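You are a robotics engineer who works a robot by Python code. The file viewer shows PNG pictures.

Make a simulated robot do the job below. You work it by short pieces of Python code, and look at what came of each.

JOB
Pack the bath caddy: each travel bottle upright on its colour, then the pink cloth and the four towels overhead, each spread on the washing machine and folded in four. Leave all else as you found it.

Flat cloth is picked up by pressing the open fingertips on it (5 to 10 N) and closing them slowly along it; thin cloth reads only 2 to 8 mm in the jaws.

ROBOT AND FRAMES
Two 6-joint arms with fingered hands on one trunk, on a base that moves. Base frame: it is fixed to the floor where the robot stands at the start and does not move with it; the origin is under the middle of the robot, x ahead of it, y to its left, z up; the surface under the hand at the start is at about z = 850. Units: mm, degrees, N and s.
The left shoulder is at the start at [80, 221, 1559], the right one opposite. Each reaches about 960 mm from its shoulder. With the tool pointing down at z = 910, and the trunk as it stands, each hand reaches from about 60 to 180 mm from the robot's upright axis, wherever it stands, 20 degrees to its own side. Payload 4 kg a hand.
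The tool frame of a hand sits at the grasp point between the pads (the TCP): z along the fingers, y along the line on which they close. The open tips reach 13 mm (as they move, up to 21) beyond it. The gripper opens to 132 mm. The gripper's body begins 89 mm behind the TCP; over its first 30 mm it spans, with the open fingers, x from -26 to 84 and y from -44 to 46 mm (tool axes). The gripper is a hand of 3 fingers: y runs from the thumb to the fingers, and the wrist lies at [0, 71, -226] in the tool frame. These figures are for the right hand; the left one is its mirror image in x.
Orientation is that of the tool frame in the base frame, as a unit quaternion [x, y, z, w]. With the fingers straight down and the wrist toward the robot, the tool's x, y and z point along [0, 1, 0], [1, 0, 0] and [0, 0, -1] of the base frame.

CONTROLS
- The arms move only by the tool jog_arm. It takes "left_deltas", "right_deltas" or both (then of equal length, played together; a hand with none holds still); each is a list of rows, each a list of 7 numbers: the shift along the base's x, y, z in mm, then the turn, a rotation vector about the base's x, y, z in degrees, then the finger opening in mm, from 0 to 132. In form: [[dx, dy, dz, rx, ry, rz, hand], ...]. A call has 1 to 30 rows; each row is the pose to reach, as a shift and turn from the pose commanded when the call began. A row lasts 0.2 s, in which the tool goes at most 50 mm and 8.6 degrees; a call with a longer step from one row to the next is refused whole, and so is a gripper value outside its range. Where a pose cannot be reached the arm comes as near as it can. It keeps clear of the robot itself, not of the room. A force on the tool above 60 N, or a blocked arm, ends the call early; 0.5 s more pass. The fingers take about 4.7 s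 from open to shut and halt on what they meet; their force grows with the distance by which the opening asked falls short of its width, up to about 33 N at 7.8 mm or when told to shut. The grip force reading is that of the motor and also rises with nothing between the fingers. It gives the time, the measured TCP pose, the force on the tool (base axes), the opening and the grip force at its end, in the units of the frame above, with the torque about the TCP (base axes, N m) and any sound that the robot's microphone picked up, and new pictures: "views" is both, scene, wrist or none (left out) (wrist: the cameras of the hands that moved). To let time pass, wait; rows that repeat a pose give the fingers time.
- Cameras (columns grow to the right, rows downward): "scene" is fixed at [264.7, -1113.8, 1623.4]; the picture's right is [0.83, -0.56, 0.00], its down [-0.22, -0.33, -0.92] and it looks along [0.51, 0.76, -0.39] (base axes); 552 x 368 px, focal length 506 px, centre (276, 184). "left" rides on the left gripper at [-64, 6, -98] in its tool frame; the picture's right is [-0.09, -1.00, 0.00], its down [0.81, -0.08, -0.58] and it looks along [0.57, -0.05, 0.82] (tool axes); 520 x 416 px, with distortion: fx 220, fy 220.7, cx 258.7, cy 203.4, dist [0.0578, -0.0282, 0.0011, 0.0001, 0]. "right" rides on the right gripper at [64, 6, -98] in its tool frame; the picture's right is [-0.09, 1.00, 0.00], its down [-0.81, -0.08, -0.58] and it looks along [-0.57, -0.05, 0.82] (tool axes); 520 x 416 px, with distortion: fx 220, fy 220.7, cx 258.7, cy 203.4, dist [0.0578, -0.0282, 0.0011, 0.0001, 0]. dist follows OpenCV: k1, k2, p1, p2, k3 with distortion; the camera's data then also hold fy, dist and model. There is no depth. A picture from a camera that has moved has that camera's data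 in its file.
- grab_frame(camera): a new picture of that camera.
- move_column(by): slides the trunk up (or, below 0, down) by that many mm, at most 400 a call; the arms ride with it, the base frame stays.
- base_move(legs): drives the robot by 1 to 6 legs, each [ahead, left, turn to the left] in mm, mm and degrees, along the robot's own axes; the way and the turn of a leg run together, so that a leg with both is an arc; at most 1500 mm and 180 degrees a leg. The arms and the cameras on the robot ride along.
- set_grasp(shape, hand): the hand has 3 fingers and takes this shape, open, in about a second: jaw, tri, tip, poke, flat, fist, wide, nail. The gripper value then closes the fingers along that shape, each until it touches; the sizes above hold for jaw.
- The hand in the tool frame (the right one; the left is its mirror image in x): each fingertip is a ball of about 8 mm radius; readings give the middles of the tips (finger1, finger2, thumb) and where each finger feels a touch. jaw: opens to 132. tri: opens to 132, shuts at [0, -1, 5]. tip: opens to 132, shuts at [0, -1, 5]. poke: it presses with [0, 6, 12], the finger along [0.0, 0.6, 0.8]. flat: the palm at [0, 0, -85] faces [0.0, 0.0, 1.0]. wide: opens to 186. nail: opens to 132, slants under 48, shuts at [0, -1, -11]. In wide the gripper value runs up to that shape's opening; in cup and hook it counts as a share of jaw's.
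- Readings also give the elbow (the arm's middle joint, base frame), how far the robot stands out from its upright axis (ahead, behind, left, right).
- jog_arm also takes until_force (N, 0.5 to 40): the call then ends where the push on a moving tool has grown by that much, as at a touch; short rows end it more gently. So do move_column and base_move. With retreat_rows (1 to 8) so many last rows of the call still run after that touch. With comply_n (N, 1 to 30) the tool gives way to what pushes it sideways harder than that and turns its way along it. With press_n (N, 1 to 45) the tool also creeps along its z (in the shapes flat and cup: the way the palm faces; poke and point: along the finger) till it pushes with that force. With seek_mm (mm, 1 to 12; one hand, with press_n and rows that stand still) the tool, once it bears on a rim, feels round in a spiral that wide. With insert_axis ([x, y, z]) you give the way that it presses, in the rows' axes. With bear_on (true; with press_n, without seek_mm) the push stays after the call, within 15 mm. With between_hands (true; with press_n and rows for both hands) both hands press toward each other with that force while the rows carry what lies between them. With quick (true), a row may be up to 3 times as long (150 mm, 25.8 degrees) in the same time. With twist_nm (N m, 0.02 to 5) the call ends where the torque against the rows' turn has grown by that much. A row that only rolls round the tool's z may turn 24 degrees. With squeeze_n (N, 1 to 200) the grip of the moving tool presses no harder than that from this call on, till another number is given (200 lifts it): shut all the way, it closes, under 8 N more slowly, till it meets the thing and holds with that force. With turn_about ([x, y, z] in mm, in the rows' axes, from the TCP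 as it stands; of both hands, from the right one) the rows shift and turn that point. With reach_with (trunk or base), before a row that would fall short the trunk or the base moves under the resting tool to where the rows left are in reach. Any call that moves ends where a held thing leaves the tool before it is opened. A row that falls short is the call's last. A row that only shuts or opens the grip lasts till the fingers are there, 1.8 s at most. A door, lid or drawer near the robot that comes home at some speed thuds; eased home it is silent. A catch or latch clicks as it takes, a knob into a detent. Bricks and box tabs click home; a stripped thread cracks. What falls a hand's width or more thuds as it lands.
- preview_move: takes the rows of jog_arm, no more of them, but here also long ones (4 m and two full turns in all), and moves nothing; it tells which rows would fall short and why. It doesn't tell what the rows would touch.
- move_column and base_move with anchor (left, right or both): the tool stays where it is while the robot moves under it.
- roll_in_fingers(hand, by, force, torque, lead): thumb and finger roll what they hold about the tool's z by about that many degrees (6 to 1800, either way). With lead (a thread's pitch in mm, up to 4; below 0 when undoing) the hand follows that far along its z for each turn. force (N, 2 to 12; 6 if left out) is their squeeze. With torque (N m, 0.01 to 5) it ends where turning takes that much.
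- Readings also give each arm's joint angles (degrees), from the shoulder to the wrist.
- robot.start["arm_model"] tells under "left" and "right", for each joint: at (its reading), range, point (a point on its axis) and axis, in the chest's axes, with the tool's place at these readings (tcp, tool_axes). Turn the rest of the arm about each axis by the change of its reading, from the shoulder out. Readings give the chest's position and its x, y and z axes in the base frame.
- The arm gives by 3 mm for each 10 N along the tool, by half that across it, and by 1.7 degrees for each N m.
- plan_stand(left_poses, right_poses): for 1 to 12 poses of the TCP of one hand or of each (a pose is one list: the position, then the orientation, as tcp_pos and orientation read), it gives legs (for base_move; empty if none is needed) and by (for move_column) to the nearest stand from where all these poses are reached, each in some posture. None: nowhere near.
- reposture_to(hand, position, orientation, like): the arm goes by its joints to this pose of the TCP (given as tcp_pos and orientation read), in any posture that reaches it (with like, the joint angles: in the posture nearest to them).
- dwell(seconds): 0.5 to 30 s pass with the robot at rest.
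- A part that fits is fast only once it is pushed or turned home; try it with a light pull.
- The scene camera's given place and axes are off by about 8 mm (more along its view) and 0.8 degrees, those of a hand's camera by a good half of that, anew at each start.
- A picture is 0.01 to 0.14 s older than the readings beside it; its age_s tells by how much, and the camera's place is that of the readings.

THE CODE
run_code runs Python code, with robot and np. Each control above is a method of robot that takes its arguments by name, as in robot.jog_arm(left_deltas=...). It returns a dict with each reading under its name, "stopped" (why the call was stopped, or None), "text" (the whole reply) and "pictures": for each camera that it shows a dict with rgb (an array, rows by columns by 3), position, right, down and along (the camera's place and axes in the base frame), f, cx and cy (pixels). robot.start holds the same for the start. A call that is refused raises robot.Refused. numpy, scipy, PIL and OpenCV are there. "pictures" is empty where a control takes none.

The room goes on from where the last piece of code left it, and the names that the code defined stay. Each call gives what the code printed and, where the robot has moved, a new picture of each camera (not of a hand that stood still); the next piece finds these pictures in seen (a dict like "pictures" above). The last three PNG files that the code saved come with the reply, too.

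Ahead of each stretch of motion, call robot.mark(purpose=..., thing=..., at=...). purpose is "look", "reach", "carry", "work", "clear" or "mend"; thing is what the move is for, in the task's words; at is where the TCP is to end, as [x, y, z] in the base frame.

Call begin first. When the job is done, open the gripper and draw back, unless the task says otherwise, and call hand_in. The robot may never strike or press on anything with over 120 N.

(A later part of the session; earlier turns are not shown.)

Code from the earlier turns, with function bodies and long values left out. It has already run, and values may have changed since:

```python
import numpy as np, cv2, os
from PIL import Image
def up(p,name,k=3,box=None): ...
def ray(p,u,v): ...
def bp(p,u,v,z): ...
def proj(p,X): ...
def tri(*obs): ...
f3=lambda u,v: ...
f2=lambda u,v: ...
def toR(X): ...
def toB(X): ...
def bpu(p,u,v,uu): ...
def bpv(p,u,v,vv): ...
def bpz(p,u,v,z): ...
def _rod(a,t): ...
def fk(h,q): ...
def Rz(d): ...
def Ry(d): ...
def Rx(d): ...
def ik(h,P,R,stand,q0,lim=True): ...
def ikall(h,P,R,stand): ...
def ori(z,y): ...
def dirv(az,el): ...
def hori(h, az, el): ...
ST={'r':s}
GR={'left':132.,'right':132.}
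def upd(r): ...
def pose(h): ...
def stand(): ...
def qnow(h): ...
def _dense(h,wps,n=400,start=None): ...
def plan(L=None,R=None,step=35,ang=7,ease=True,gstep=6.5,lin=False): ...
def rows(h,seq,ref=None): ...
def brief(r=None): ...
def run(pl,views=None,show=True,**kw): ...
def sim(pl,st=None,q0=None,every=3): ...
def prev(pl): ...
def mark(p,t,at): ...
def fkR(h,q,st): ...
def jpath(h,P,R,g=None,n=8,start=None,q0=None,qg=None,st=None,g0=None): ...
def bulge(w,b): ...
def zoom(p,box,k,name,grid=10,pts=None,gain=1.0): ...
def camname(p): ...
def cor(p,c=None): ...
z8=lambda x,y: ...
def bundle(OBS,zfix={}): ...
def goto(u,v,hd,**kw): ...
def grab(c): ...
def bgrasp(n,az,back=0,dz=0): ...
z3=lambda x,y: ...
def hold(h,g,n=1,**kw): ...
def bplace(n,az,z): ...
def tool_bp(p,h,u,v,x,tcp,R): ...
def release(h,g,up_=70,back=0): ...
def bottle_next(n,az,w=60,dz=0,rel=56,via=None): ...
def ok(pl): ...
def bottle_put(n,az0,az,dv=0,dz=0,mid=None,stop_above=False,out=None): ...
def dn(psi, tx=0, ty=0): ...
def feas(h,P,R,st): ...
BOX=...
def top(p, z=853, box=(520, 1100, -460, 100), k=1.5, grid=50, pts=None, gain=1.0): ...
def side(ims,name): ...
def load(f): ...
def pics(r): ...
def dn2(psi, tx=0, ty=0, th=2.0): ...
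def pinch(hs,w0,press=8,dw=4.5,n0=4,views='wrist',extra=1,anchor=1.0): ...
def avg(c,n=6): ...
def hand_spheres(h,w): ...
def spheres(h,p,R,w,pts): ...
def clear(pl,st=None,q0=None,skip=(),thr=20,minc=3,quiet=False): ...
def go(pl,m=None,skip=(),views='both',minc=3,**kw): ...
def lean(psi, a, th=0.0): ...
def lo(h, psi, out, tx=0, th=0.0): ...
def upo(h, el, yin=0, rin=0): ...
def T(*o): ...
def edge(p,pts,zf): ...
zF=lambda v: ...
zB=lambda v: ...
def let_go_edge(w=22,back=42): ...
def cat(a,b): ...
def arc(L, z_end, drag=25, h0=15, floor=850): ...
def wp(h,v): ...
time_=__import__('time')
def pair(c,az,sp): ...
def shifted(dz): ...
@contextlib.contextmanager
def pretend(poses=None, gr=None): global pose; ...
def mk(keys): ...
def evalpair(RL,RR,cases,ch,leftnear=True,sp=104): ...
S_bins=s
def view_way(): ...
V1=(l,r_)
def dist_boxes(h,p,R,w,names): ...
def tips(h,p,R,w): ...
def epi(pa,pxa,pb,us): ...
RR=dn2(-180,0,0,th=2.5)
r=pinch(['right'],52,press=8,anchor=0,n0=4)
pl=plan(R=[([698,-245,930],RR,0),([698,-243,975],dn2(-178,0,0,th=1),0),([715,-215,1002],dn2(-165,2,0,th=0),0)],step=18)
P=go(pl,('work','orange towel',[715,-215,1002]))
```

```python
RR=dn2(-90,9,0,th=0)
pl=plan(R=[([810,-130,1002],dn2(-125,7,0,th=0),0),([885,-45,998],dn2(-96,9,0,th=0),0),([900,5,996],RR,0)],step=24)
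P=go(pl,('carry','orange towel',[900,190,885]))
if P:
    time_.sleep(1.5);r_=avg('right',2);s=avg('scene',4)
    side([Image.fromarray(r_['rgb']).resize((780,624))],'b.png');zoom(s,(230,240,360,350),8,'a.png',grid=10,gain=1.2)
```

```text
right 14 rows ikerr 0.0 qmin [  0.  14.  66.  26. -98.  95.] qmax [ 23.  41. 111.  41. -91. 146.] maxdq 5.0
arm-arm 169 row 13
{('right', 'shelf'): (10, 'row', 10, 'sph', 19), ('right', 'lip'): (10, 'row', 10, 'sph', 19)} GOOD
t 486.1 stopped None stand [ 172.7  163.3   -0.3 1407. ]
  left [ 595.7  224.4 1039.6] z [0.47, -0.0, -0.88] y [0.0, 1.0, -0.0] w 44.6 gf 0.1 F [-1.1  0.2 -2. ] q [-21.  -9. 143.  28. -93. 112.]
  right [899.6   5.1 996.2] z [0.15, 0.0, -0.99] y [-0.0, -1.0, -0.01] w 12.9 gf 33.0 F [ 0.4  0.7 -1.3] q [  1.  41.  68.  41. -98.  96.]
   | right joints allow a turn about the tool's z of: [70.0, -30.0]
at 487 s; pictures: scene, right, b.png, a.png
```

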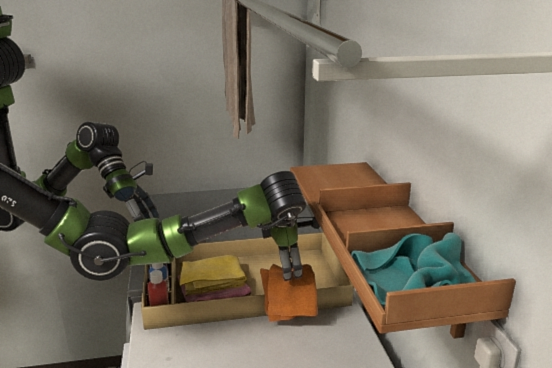

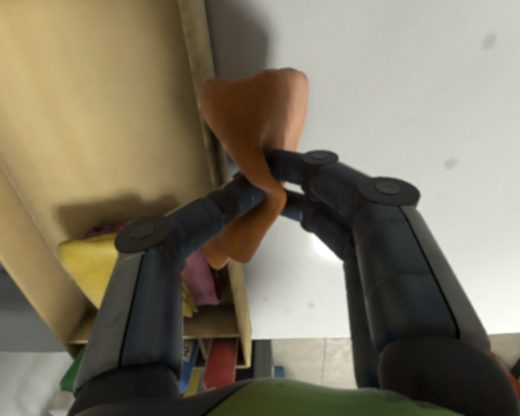

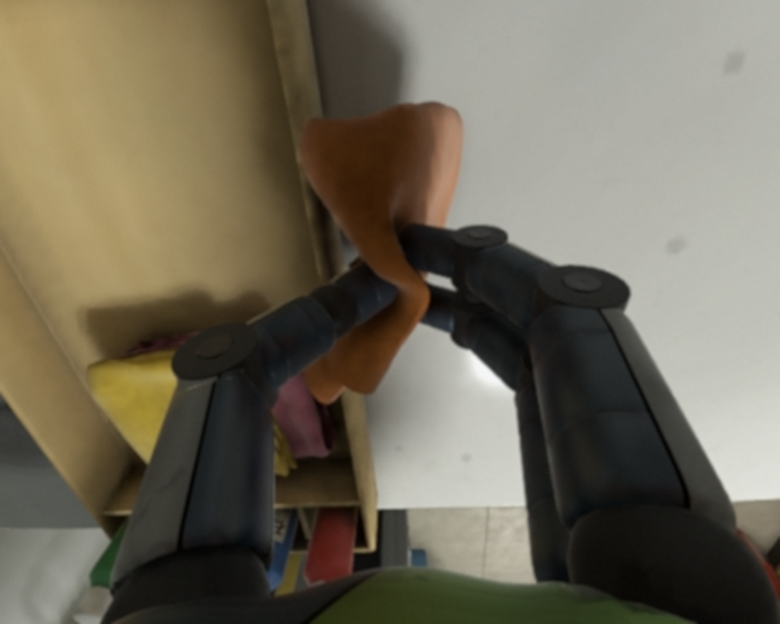

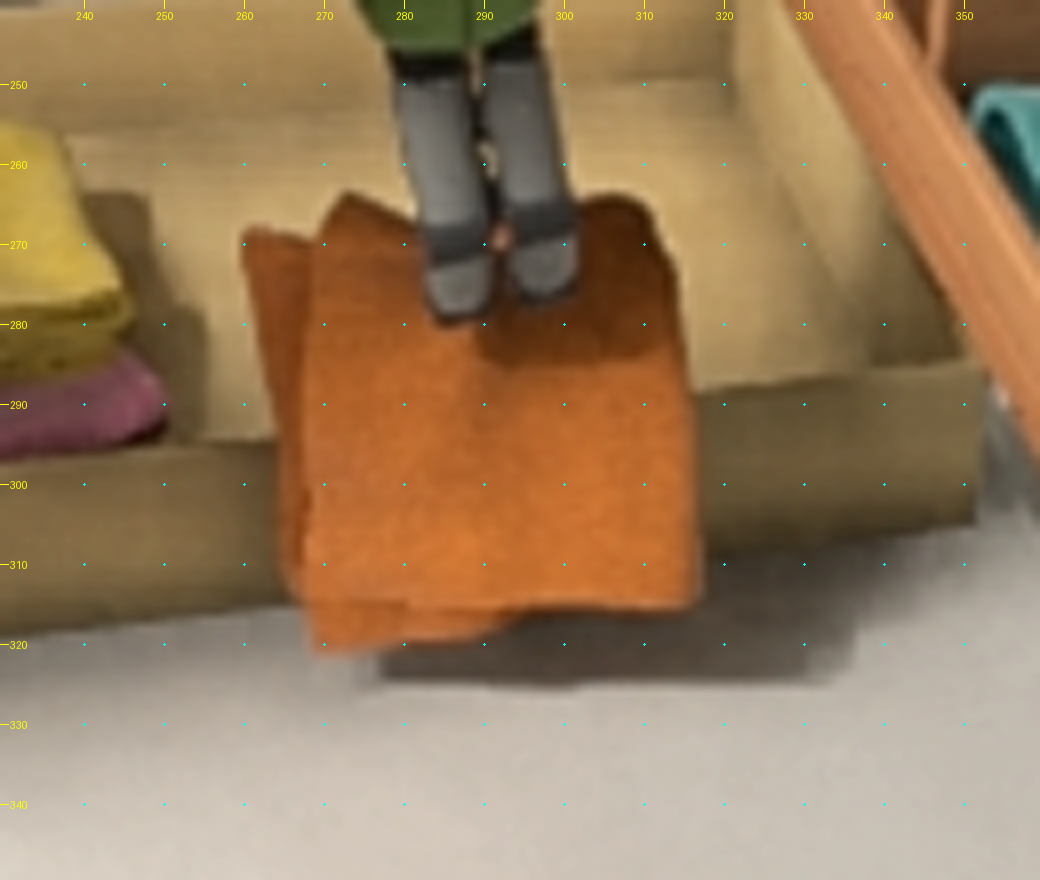

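```python
RR2=dn2(-90,9,-4,th=0)
pl=plan(R=[([902,70,984],RR,0),([902,122,956],RR,0),([902,168,916],RR2,0),([902,194,884],RR2,0)],step=20)
P=go(pl)
if P:
    r_=avg('right',2);s=avg('scene',4)
    side([Image.fromarray(r_['rgb']).resize((780,624))],'b.png');zoom(s,(230,220,360,330),8,'a.png',grid=10,gain=1.2)
```

```text
right 13 rows ikerr 0.0 qmin [-18.  41.  32.  34. -96.  95.] qmax [ -0.  50.  66.  41. -66.  99.] maxdq 6.0
arm-arm 81 row 12
{('right', 'shelf'): (12, 'row', 0, 'sph', 19), ('right', 'dry'): (19, 'row', 12, 'sph', 10)} GOOD
t 489.8 stopped None stand [ 172.7  163.3   -0.3 1407.1]
  left [ 595.4  225.  1039.7] z [0.47, -0.0, -0.88] y [0.0, 1.0, -0.0] w 44.6 gf 0.0 F [-0.5  0.1 -2.2] q [-21.  -9. 143.  28. -93. 112.]
  right [903.  194.2 885.6] z [0.16, -0.07, -0.99] y [-0.0, -1.0, 0.07] w 12.2 gf 33.3 F [ 0.4 -0.2  0.9] q [-18.  48.  36.  34. -68.  96.]
   | right joints allow a turn about the tool's z of: [60.0, -10.0]
at 490 s; pictures: scene, right, b.png, a.png
```

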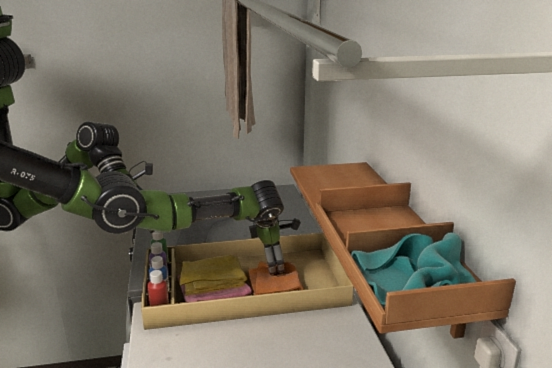

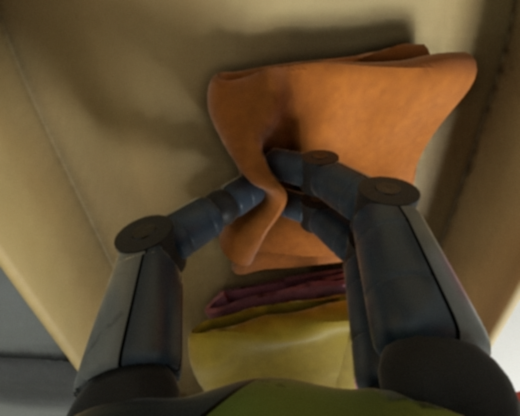

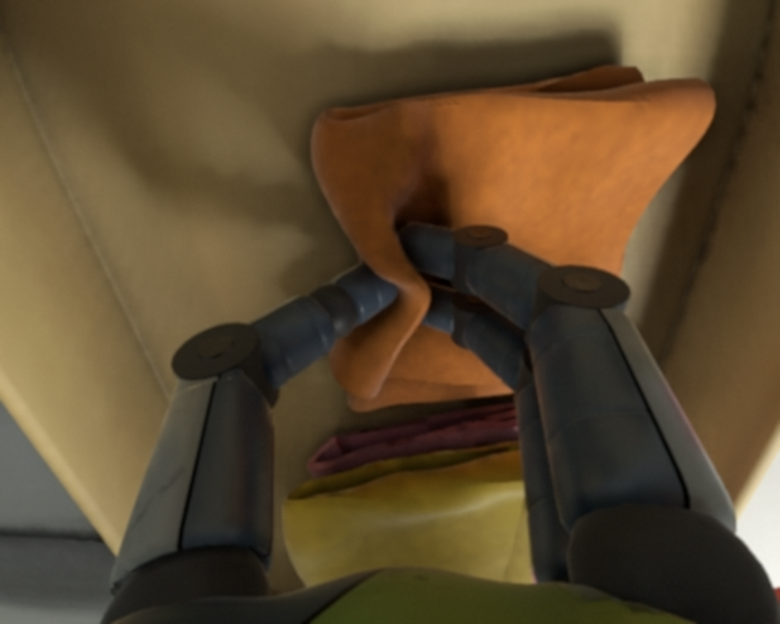

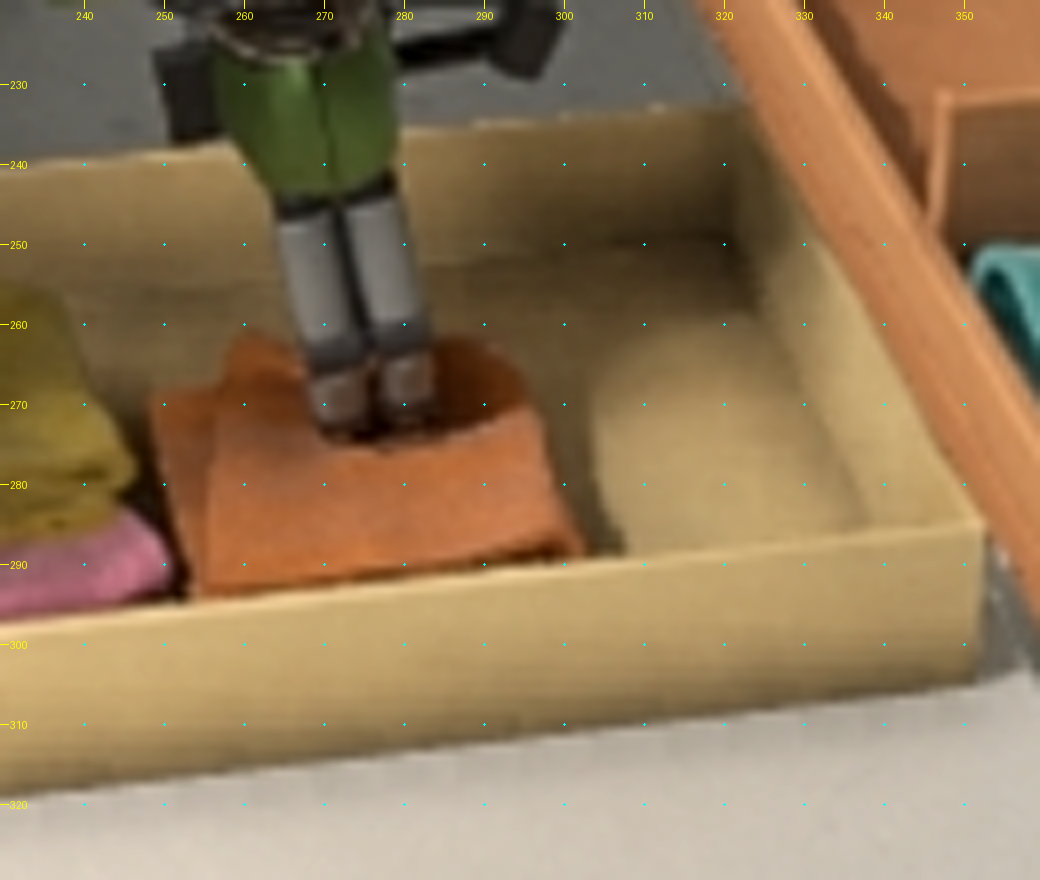

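```python
p,R=pose('right');GR['right']=0
pl=plan(R=[(p+[0,-16,-1],R,0)],step=9,ease=False)
r=run(pl,show=False);p,R=pose('right');GR['right']=12
pl=plan(R=[(p+[0,-3,1],R,24),(p+[0,-5,12],R,34),(p+[-8,-10,55],R,40),([850,130,985],dn2(-90,16,0,th=0),46)],step=26)
P=go(pl,('clear','orange towel',[850,130,985]))
if P:
    r_=avg('right',2);s=avg('scene',4)
    side([top(r_,box=(640,1000,40,330),k=2.4,z=876,gain=1.3)],'b.png');zoom(s,(170,220,360,330),6,'a.png',grid=10,gain=1.2)
```

```text
right 10 rows ikerr 0.0 qmin [-17.  30.  36.  33. -89.  94.] qmax [-13.  48.  83.  36. -68. 104.] maxdq 10.0
arm-arm 86 row 5
{('right', 'dry'): (20, 'row', 1, 'sph', 10)} GOOD
t 493.3 stopped None stand [ 172.7  163.3   -0.3 1407. ]
  left [ 595.7  224.7 1039.6] z [0.47, -0.0, -0.88] y [0.0, 1.0, -0.0] w 44.6 gf 0.2 F [-0.8  0.1 -2. ] q [-21.  -9. 143.  28. -93. 112.]
  right [849.8 127.8 984.1] z [0.27, -0.0, -0.96] y [-0.0, -1.0, 0.0] w 44.6 gf 0.0 F [ 0.5  0.9 -1.2] q [-12.  29.  85.  35. -89. 104.]
   | right joints allow a turn about the tool's z of: [60.0, -40.0]
at 493 s; pictures: scene, right, b.png, a.png
```

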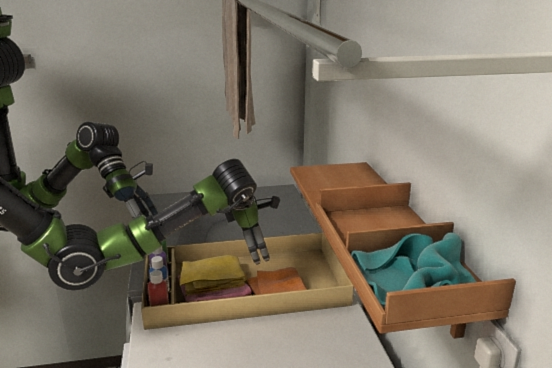

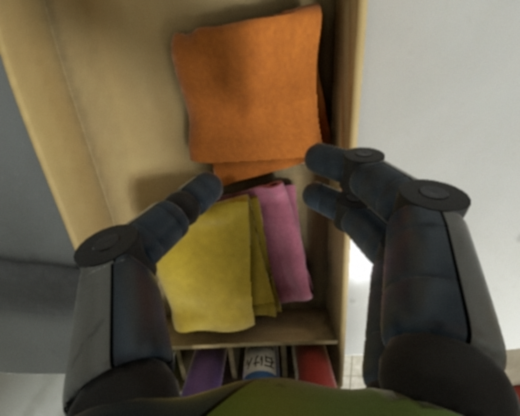

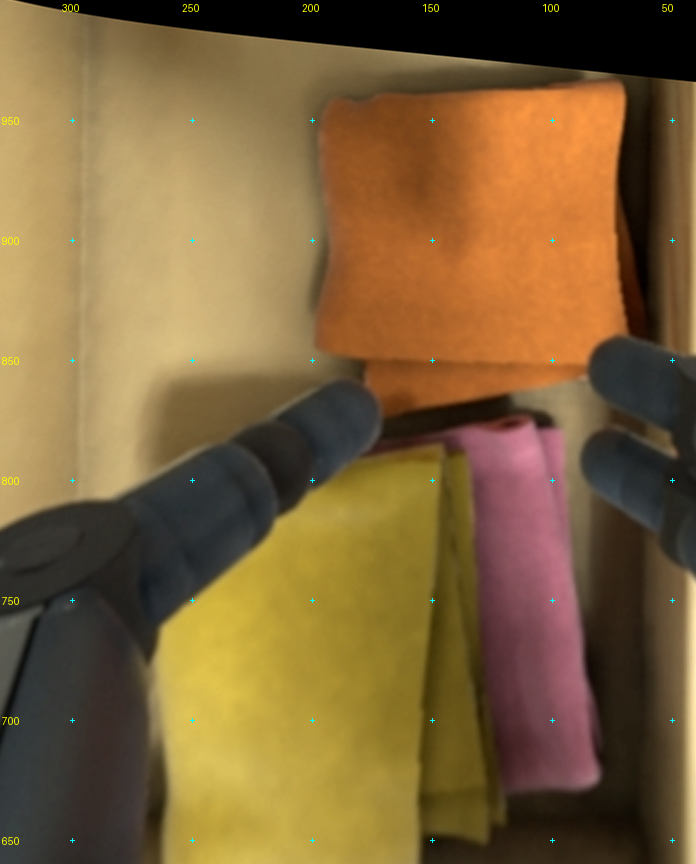

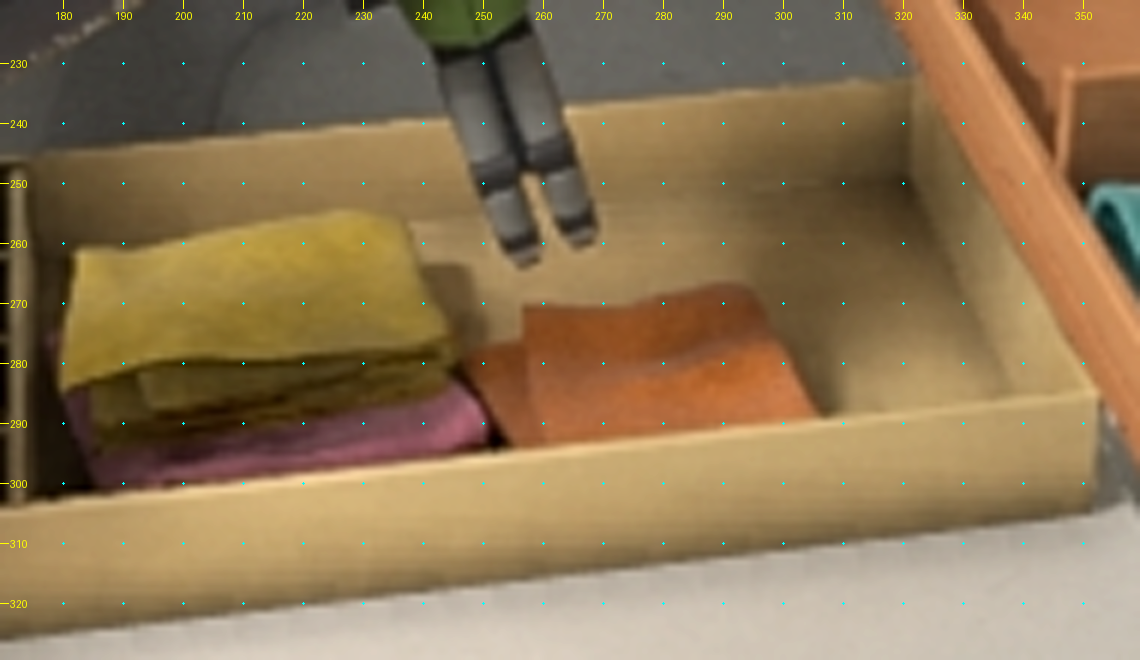

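```python
BOX['orange']=([830,63,850],[967,198,884])
mark('reach','teal towel',[985,-375,1195])
r=goto(172,-165,0)
r=upd(robot.move_column(by=70))
Lw=[([720,-140,1200],dn2(90,45,0,th=0),46),([850,-185,1265],Rz(-18)@dn2(90,58,0,th=0),46)]
Rw=[([830,-270,1170],dn2(-90,42,0,th=0),44),([905,-365,1262],dn2(-90,55,0,th=0),40)]
P=go(plan(L=Lw,R=Rw,step=40))
l=avg('left',5);r_=avg('right',5);s=avg('scene',6);V2=(l,r_,s)
zoom(l,(240,20,480,200),5,'a.png',grid=10,gain=1.3);zoom(r_,(80,0,360,210),5,'b.png',grid=10,gain=1.3)
```

```text
t 496.0 stopped None stand [ 175.7 -162.2    0.3 1407. ]
  left [ 595.4  -96.4 1040. ] z [0.47, 0.0, -0.88] y [-0.0, 1.0, -0.0] w 44.6 gf 0.1 F [-0.9  0.3 -1.8] q [-21.  -9. 143.  28. -94. 112.]
  right [ 850.4 -191.5  984.1] z [0.27, -0.0, -0.96] y [0.0, -1.0, 0.0] w 44.6 gf 0.0 F [ 0.2  1.3 -0.7] q [-12.  29.  85.  35. -89. 104.]
left 10 rows ikerr 0.0 qmin [-23.  -7. 113.  23. -93.  82.] qmax [-15.  25. 142.  43. -84. 112.] maxdq 5.0
right 10 rows ikerr 0.0 qmin [-12.  17.  90.  35. -90.  82.] qmax [  7.  28. 118.  45. -87. 104.] maxdq 9.0
arm-arm 48 row 5
{} GOOD
t 500.2 stopped None stand [ 175.7 -162.2    0.3 1477.2]
  left [ 849.7 -186.  1266. ] z [0.81, -0.27, -0.53] y [0.31, 0.95, 0.0] w 44.6 gf 0.2 F [-0.9 -0.1 -3. ] q [-16.  26. 113.  42. -84.  82.]
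  right [ 904.6 -366.7 1263. ] z [0.82, 0.0, -0.57] y [0.0, -1.0, 0.0] w 40.3 gf 0.1 F [ 0.6  2.6 -0.4] q [  7.  28. 110.  46. -88.  82.]
   | left joints allow a turn about the tool's z of: [50.0, -80.0]
   | right joints allow a turn about the tool's z of: [80.0, -40.0]
at 500 s; pictures: scene, right, left, a.png, b.png
```

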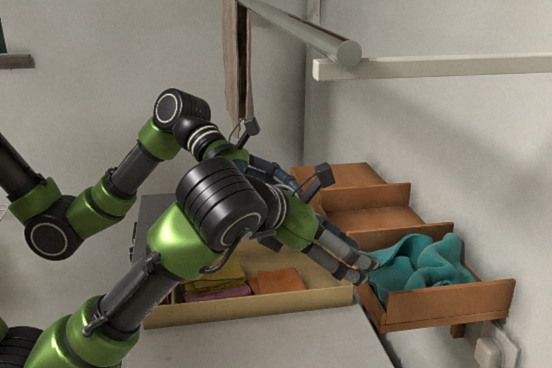

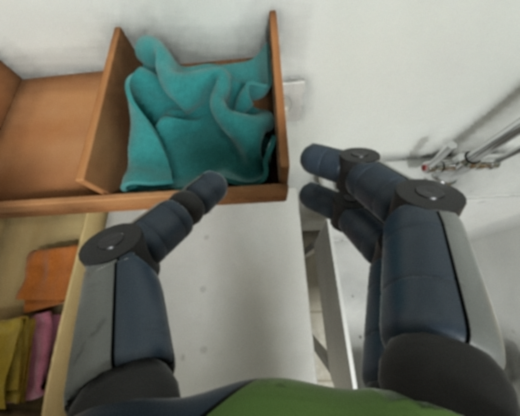

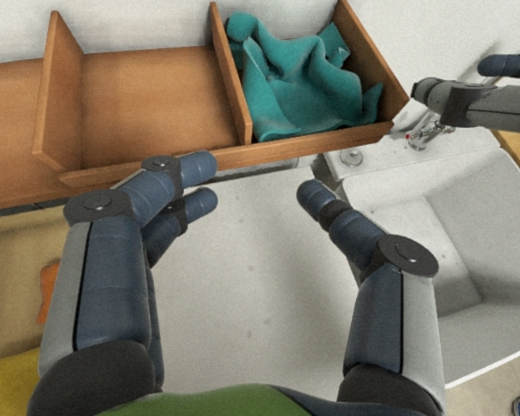

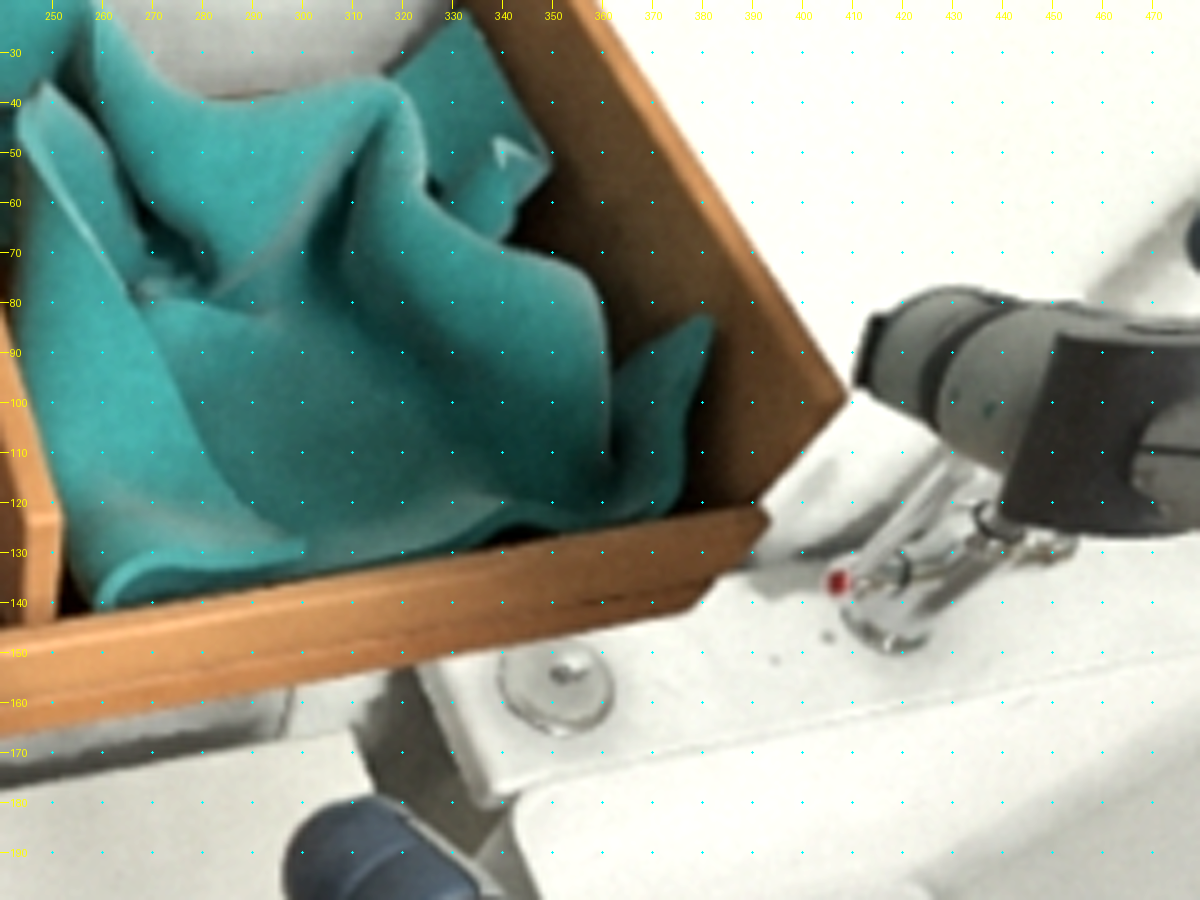

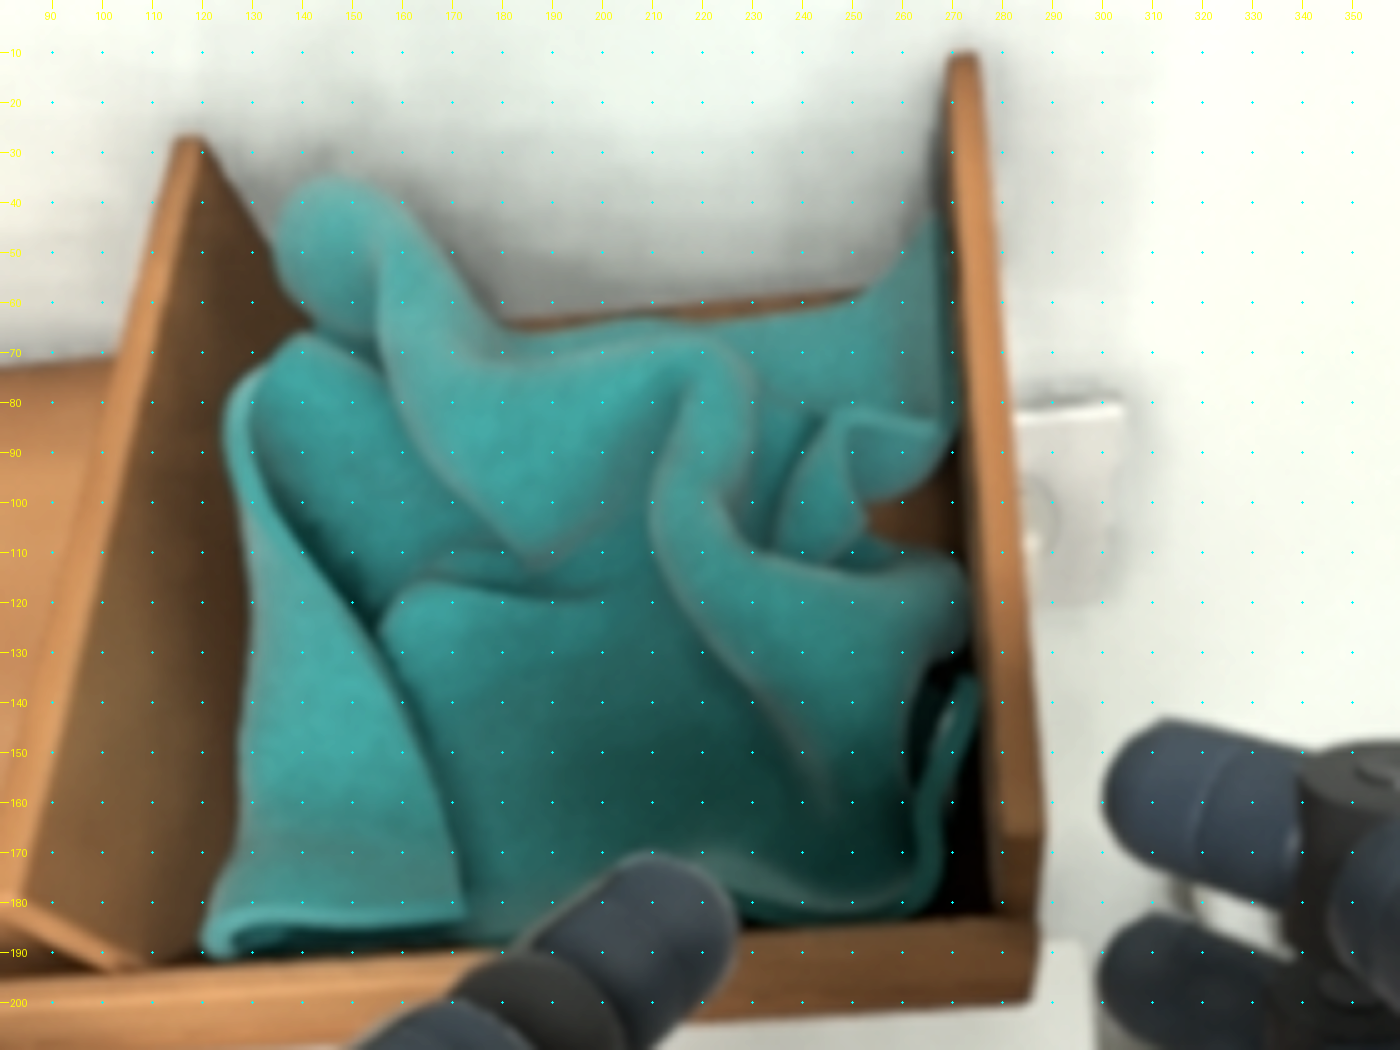

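```python
r1=V1[1]
print('FR',T((l,381,83),(r_,273,135),(r1,450,109)))
print('FR bend',T((l,376,110),(r_,265,165),(r1,436,140)))
print('FR base',T((l,373,121),(r_,262,180),(r1,430,156)))
print('FL',T((l,300,128),(r_,172,183),(S_bins,365,269)))
print('loop top',T((l,266,132),(r_,126,183),(S_bins,354,251)))
print('left edge arch',T((l,245,44),(r_,127,80),(r1,284,57)))
for px in ((150,125),(140,108),(165,155)): 
    print(px,[(z,bpz(cor(r_),*px,z).round().tolist(),proj(cor(S_bins),toB(bpz(cor(r_),*px,z))[None])[0].round(1).tolist()) for z in (1170,1180,1190,1200)])
print('right ridge top',T((l,358,76),(r_,266,116),(r1,421,93)))
print('div3 top front',T((l,408,99),(r_,281,167),(r1,480,138)))
print('front hump',T((l,342,122),(r_,222,171)))
```

```text
FR (array([ 983.1, -378.7, 1201.1]), [0.3, 0.1, 0.2])
FR bend (array([ 960.3, -369.5, 1186.4]), [1.9, 0.9, 1.0])
FR base (array([ 949. , -365.3, 1179.1]), [0.4, 0.3, 0.4])
FL (array([ 956.7, -275.2, 1176.8]), [1.7, 1.9, 0.7])
loop top (array([ 954.3, -232.4, 1184.3]), [0.8, 0.8, 1.0])
left edge arch (array([1060.3, -234. , 1208.6]), [0.4, 1.3, 0.9])
(150, 125) [(1170, [1034.0, -240.0, 1170.0], [400.5, 255.9]), (1180, [1025.0, -246.0, 1180.0], [397.8, 253.4]), (1190, [1016.0, -253.0, 1190.0], [395.0, 250.7]), (1200, [1007.0, -260.0, 1200.0], [392.1, 247.9])]
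(140, 108) [(1170, [1060.0, -225.0, 1170.0], [411.0, 249.9]), (1180, [1050.0, -232.0, 1180.0], [408.0, 247.6]), (1190, [1040.0, -240.0, 1190.0], [404.8, 245.2]), (1200, [1029.0, -247.0, 1200.0], [401.6, 242.7])]
(165, 155) [(1170, [992.0, -261.0, 1170.0], [382.1, 265.2]), (1180, [986.0, -267.0, 1180.0], [380.0, 262.2]), (1190, [979.0, -272.0, 1190.0], [377.8, 259.1]), (1200, [972.0, -278.0, 1200.0], [375.6, 255.9])]
right ridge top (array([1018.9, -373.7, 1184.4]), [1.5, 0.6, 1.0])
div3 top front (array([ 943.7, -382.4, 1212.4]), [1.0, 0.2, 1.1])
front hump (array([ 958.4, -327.2, 1180.2]), [3.2, 3.2])
at 500 s; pictures: none, as the robot has not moved
```

```python
BOX['div3']=([943,-391,1160],[1143,-383,1212])
for ln,th in ((20,5.5),(26,6.5)):
  for yaw in (0,-6):
    R=Rz(yaw)@dn2(-90,ln,0,th=th);w=44
    t=tips('right',np.zeros(3),R,w);low=t[np.argmin(t[:2,2])];p=np.array([969,-349,1172.5])-low
    q,e,pts=ik('right',p,R,stand(),qnow('right'))
    print(ln,yaw,p.round(),dist_boxes('right',p,R,w,['lip','div3']),q.round(),round(e),tips('right',p,R,w).round().tolist())
```

```text
20 0 [ 980. -319. 1179.] {'lip': (8.3, 1), 'div3': (12.9, 2)} [ -1.  52.  64.  34. -94.  95.] 0 [[969.0, -349.0, 1172.0], [992.0, -349.0, 1181.0], [982.0, -289.0, 1172.0]]
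20 -6 [ 983. -320. 1179.] {'lip': (7.5, 1), 'div3': (12.2, 6)} [ -2.  52.  64.  31. -91. 100.] 0 [[969.0, -349.0, 1172.0], [991.0, -351.0, 1181.0], [988.0, -290.0, 1172.0]]
26 0 [ 979. -319. 1179.] {'lip': (6.1, 1), 'div3': (13.2, 3)} [ -1.  48.  71.  33. -92.  93.] 0 [[969.0, -349.0, 1172.0], [991.0, -349.0, 1183.0], [982.0, -289.0, 1172.0]]
26 -6 [ 982. -320. 1179.] {'lip': (5.4, 1), 'div3': (12.9, 6)} [ -2.  48.  71.  29. -89.  98.] 0 [[969.0, -349.0, 1172.0], [990.0, -351.0, 1183.0], [989.0, -291.0, 1172.0]]
at 500 s; pictures: none, as the robot has not moved
```

```python
RT=dn2(-90,20,0,th=5.5)
pl=plan(R=[([955,-335,1245],dn2(-90,34,0,th=3),44),([979,-323,1208],RT,46),([981,-322,1187],RT,46)],step=26)
P=go(pl)
if P:
    rr=avg('right',3);tp=tips('right',np.array([981,-322,1179.]),RT,46)
    zoom(rr,(120,60,400,290),4,'a.png',grid=20,gain=1.5,pts=proj(cor(rr),toB(tp)))
```

```text
right 7 rows ikerr 0.0 qmin [ -1.  31.  64.  34. -97.  85.] qmax [  6.  54. 107.  44. -90.  96.] maxdq 11.0
arm-arm 79 row 1
{('right', 'div3'): (9, 'row', 5, 'sph', 1), ('right', 'lip'): (15, 'row', 6, 'sph', 1), ('right', 'shelf'): (11, 'row', 6, 'sph', 10)} GOOD
t 502.1 stopped None stand [ 175.6 -162.3    0.3 1477.2]
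  left [ 849.7 -185.9 1265.7] z [0.81, -0.26, -0.53] y [0.31, 0.95, 0.0] w 44.6 gf 0.1 F [-0.6  0.9 -3.3] q [-16.  25. 113.  42. -84.  82.]
  right [ 981.7 -321.1 1186.4] z [0.34, -0.1, -0.94] y [-0.03, -1.0, 0.09] w 44.8 gf 0.1 F [ 0.3  1.5 -0.4] q [ -1.  53.  64.  34. -96.  95.]
   | right joints allow a turn about the tool's z of: [70.0, -50.0]
at 502 s; pictures: scene, right, a.png
```

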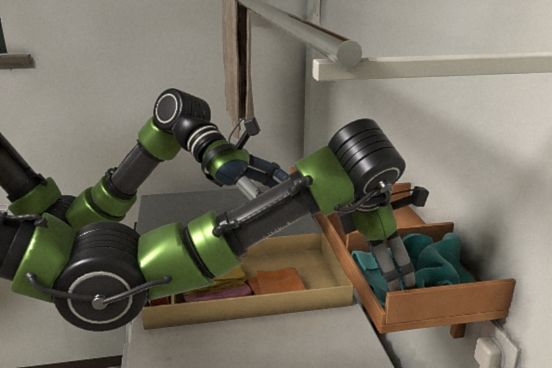

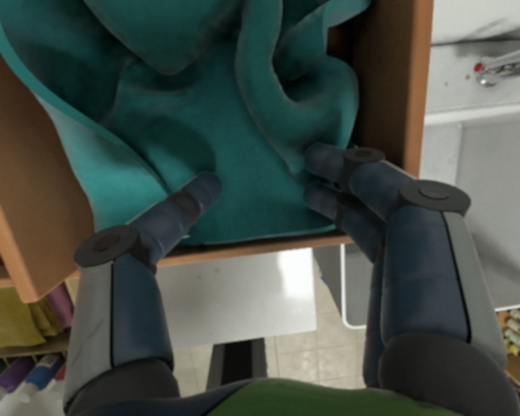

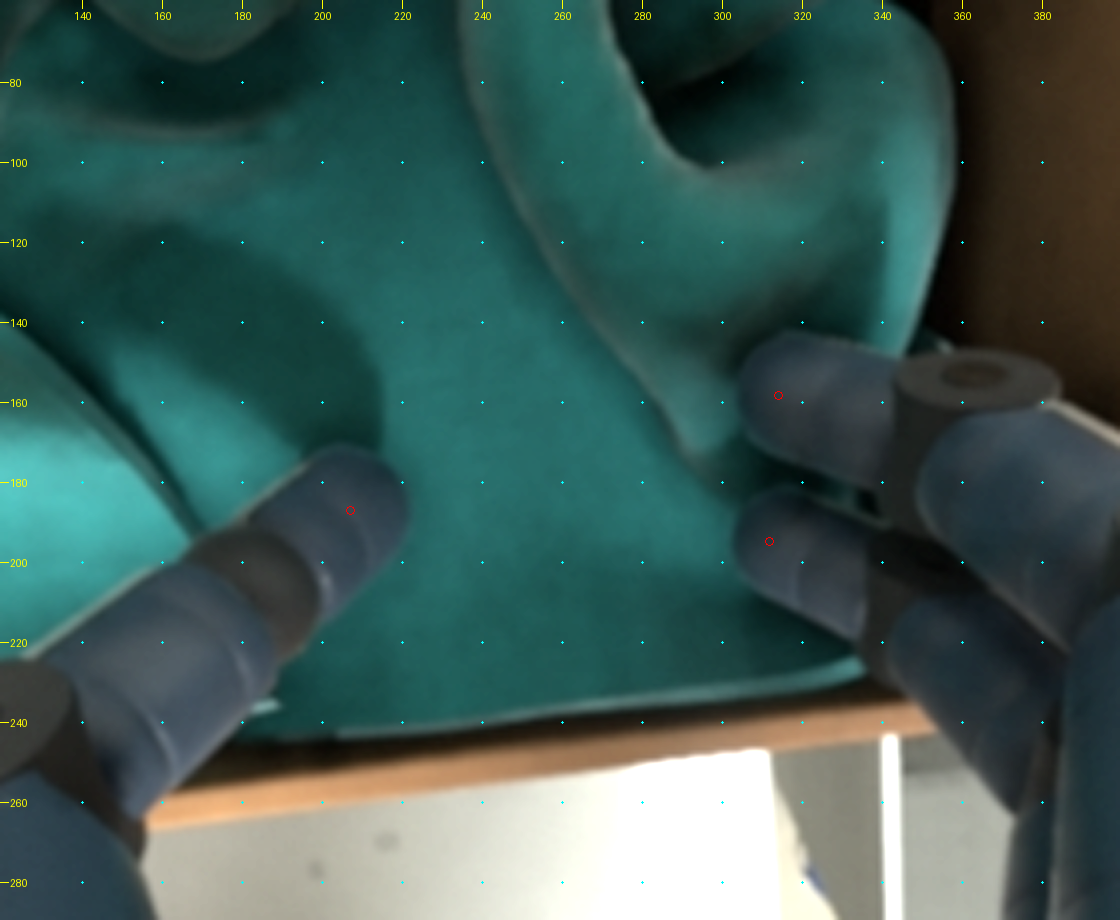

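```python
def pinch2(hs,w0,press=7,dw=4.5,n0=3,anchor=0.0,views='wrist'):
    gs=[w0]*n0+list(np.arange(w0-dw,3.5,-dw))+[0];args={}
    for h in hs:
        y=pose(h)[1][:,1].copy();y[2]=0;y=toB(y/np.linalg.norm(y))
        args[h+'_deltas']=[[*map(float,-y*anchor*(w0-max(g,4))/2),0,0,0,float(g)] for g in gs]
    r=upd(robot.jog_arm(**args,press_n=press,insert_axis=[0,0,-1],squeeze_n=200,views=views))
    for h in hs: GR[h]=0
    brief(r)
    for h in hs: print(h,'tips',r[h+'_fingertips'])
    return r
r=pinch2(['right'],46,press=6,anchor=0.3)
```

```text
t 507.8 stopped None stand [ 175.7 -162.2    0.3 1477.3]
  left [ 849.4 -185.9 1265.8] z [0.81, -0.26, -0.53] y [0.31, 0.95, 0.0] w 44.6 gf 0.0 F [-0.6  0.8 -3.4] q [-16.  26. 113.  42. -84.  82.]
  right [ 981.4 -316.4 1176.6] z [0.34, -0.1, -0.94] y [-0.03, -1.0, 0.09] w 12.9 gf 33.2 F [-0.1 -1.   7.1] q [ -1.  52.  64.  34. -94.  95.]
   | right joints allow a turn about the tool's z of: [70.0, -80.0]
right tips [[11.9, 6.8, 2.7], [-12.4, 10.0, 3.2], [-0.2, -5.7, -1.4]]
at 508 s; pictures: scene, right
```

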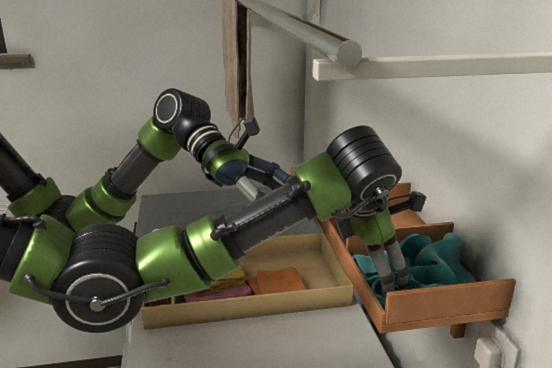

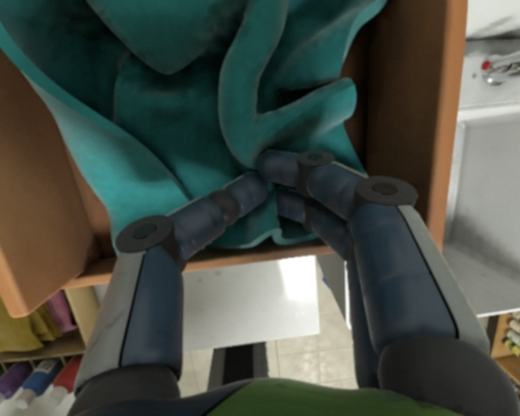

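```python
pl=plan(R=[([980,-316,1215],dn2(-90,24,0,th=4),0)],step=12)
P=go(pl,('carry','teal towel',[890,-300,1320]));print(ST['r']['right_fingertips'])
if P: zoom(P['right'],(120,60,400,290),4,'a.png',grid=20,gain=1.6)
```

```text
right 5 rows ikerr 0.0 qmin [ -1.  52.  64.  34. -96.  95.] qmax [ -1.  52.  70.  36. -94.  95.] maxdq 2.0
arm-arm 87 row 0
{('right', 'shelf'): (5, 'row', 0, 'sph', 0), ('right', 'lip'): (11, 'row', 0, 'sph', 1)} GOOD
t 510.0 stopped None stand [ 175.7 -162.2    0.3 1477.2]
  left [ 850.  -185.6 1265.5] z [0.81, -0.26, -0.53] y [0.31, 0.95, 0.0] w 44.6 gf 0.0 F [-0.5  0.4 -2.8] q [-16.  26. 113.  42. -84.  82.]
  right [ 980.3 -314.7 1211.8] z [0.41, -0.07, -0.91] y [-0.03, -1.0, 0.06] w 10.4 gf 33.5 F [ 0.1  1.  -0.9] q [ -1.  52.  71.  36. -96.  96.]
   | right joints allow a turn about the tool's z of: [70.0, -40.0]
[[12.0, 3.9, 1.9], [-12.4, 10.0, 3.2], [0.1, -5.4, 0.3]]
at 510 s; pictures: scene, right, a.png
```

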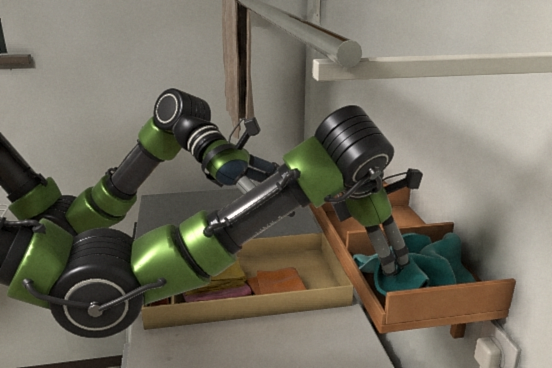

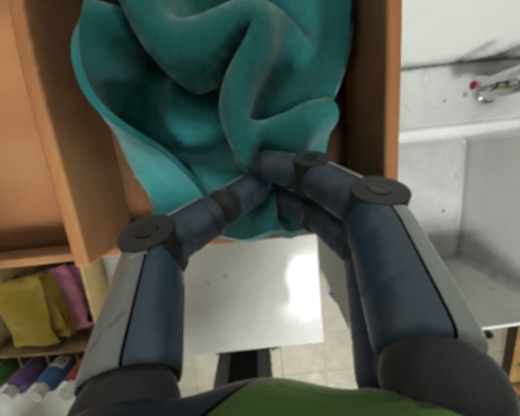

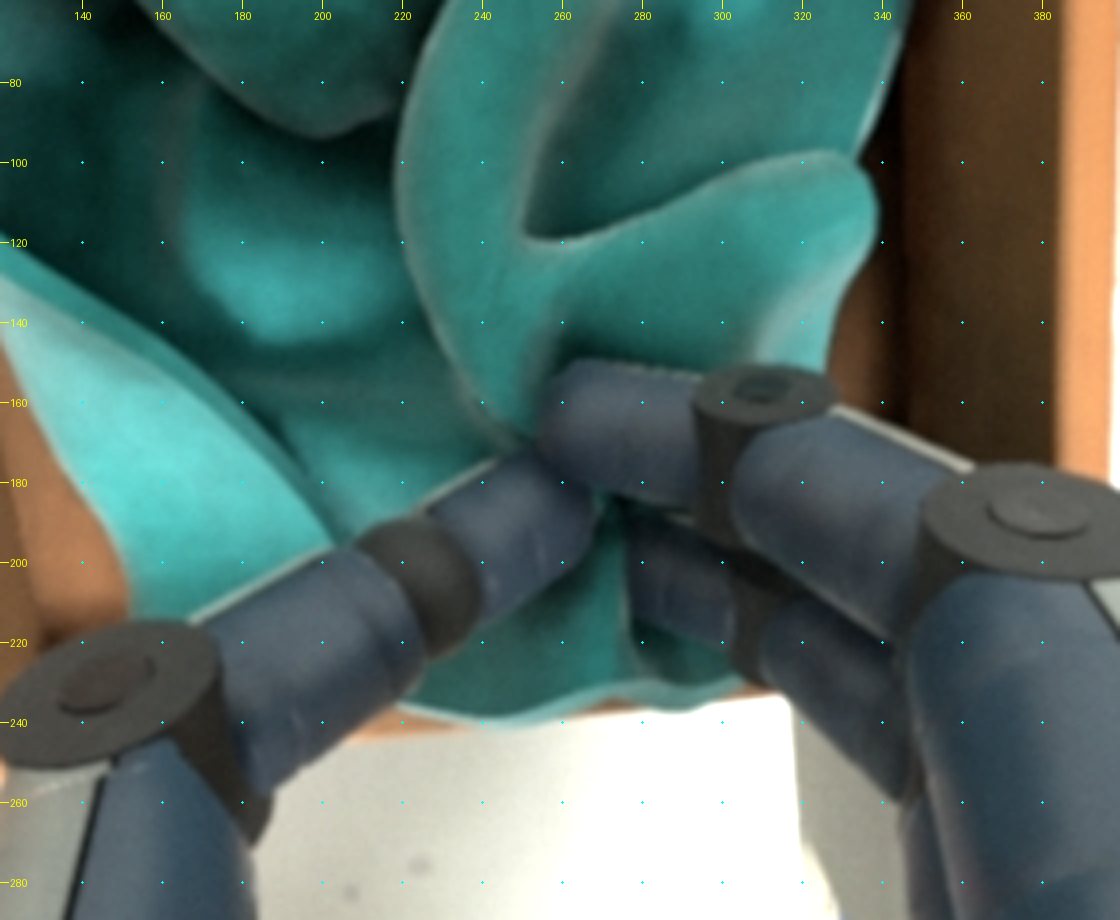

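```python
Rw=[([965,-318,1270],dn2(-90,30,0,th=3),0),([925,-322,1328],dn2(-90,38,0,th=2),0)]
Lw=[([825,-195,1250],Rz(-18)@dn2(90,66,0,th=0),48),([805,-210,1232],Rz(-18)@dn2(90,76,0,th=0),52)]
P=go(plan(L=Lw,R=Rw,step=22));print(ST['r']['right_fingertips'])
if P:
    l=avg('left',3);r_=avg('right',3);s=avg('scene',4)
    side([Image.fromarray(l['rgb']).resize((780,624)),Image.fromarray(r_['rgb']).resize((780,624))],'b.png');zoom(s,(320,170,480,320),6,'a.png',grid=10,gain=1.3)
```

```text
left 7 rows ikerr 0.0 qmin [-21.   8. 114.  43. -82.  64.] qmax [-16.  23. 119.  45. -60.  81.] maxdq 4.0
right 7 rows ikerr 0.0 qmin [  -1.   47.   72.   36. -103.   96.] qmax [  1.  51.  98.  39. -96. 100.] maxdq 5.0
arm-arm 97 row 0
{('right', 'rod'): (-3, 'row', 4, 'sph', 18), ('right', 'brk'): (8, 'row', 6, 'sph', 18)} NOT CLEAR
NOT RUN
[[12.0, 3.9, 1.9], [-12.4, 10.0, 3.2], [0.1, -5.4, 0.3]]
at 510 s; pictures: none, as the robot has not moved
```

```python
Rw=[([962,-316,1262],dn2(-90,36,0,th=3),0),([918,-316,1316],dn2(-90,49,0,th=2),0)]
P=go(plan(L=Lw,R=Rw,step=22),minc=10);print(ST['r']['right_fingertips'])
if P:
    l=avg('left',3);r_=avg('right',3);s=avg('scene',4)
    side([Image.fromarray(l['rgb']).resize((780,624)),Image.fromarray(r_['rgb']).resize((780,624))],'b.png');zoom(s,(320,170,480,320),6,'a.png',grid=10,gain=1.3)
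```

```text
left 7 rows ikerr 0.0 qmin [-21.   8. 114.  43. -82.  64.] qmax [-16.  23. 119.  45. -60.  81.] maxdq 4.0
right 7 rows ikerr 0.0 qmin [ -1.  38.  73.  36. -95.  94.] qmax [ -0.  50. 107.  38. -95.  95.] maxdq 7.0
arm-arm 94 row 0
{} GOOD
t 512.0 stopped None stand [ 175.7 -162.2    0.3 1477.2]
  left [ 805.3 -209.2 1231.5] z [0.92, -0.3, -0.24] y [0.31, 0.95, -0.0] w 50.9 gf 0.0 F [-0.   0.1 -3.2] q [-21.   8. 119.  44. -60.  64.]
  right [ 917.3 -315.5 1316.3] z [0.76, -0.03, -0.65] y [-0.02, -1.0, 0.03] w 8.9 gf 33.3 F [ 0.5  2.5 -0.7] q [  0.  38. 108.  38. -95.  94.]
   | left joints allow a turn about the tool's z of: [280.0, -70.0]
   | right joints allow a turn about the tool's z of: [80.0, -30.0]
[[12.1, 0.5, 0.7], [-12.4, 10.0, 3.2], [0.9, -5.5, -0.9]]
at 512 s; pictures: scene, right, left, b.png, a.png
```

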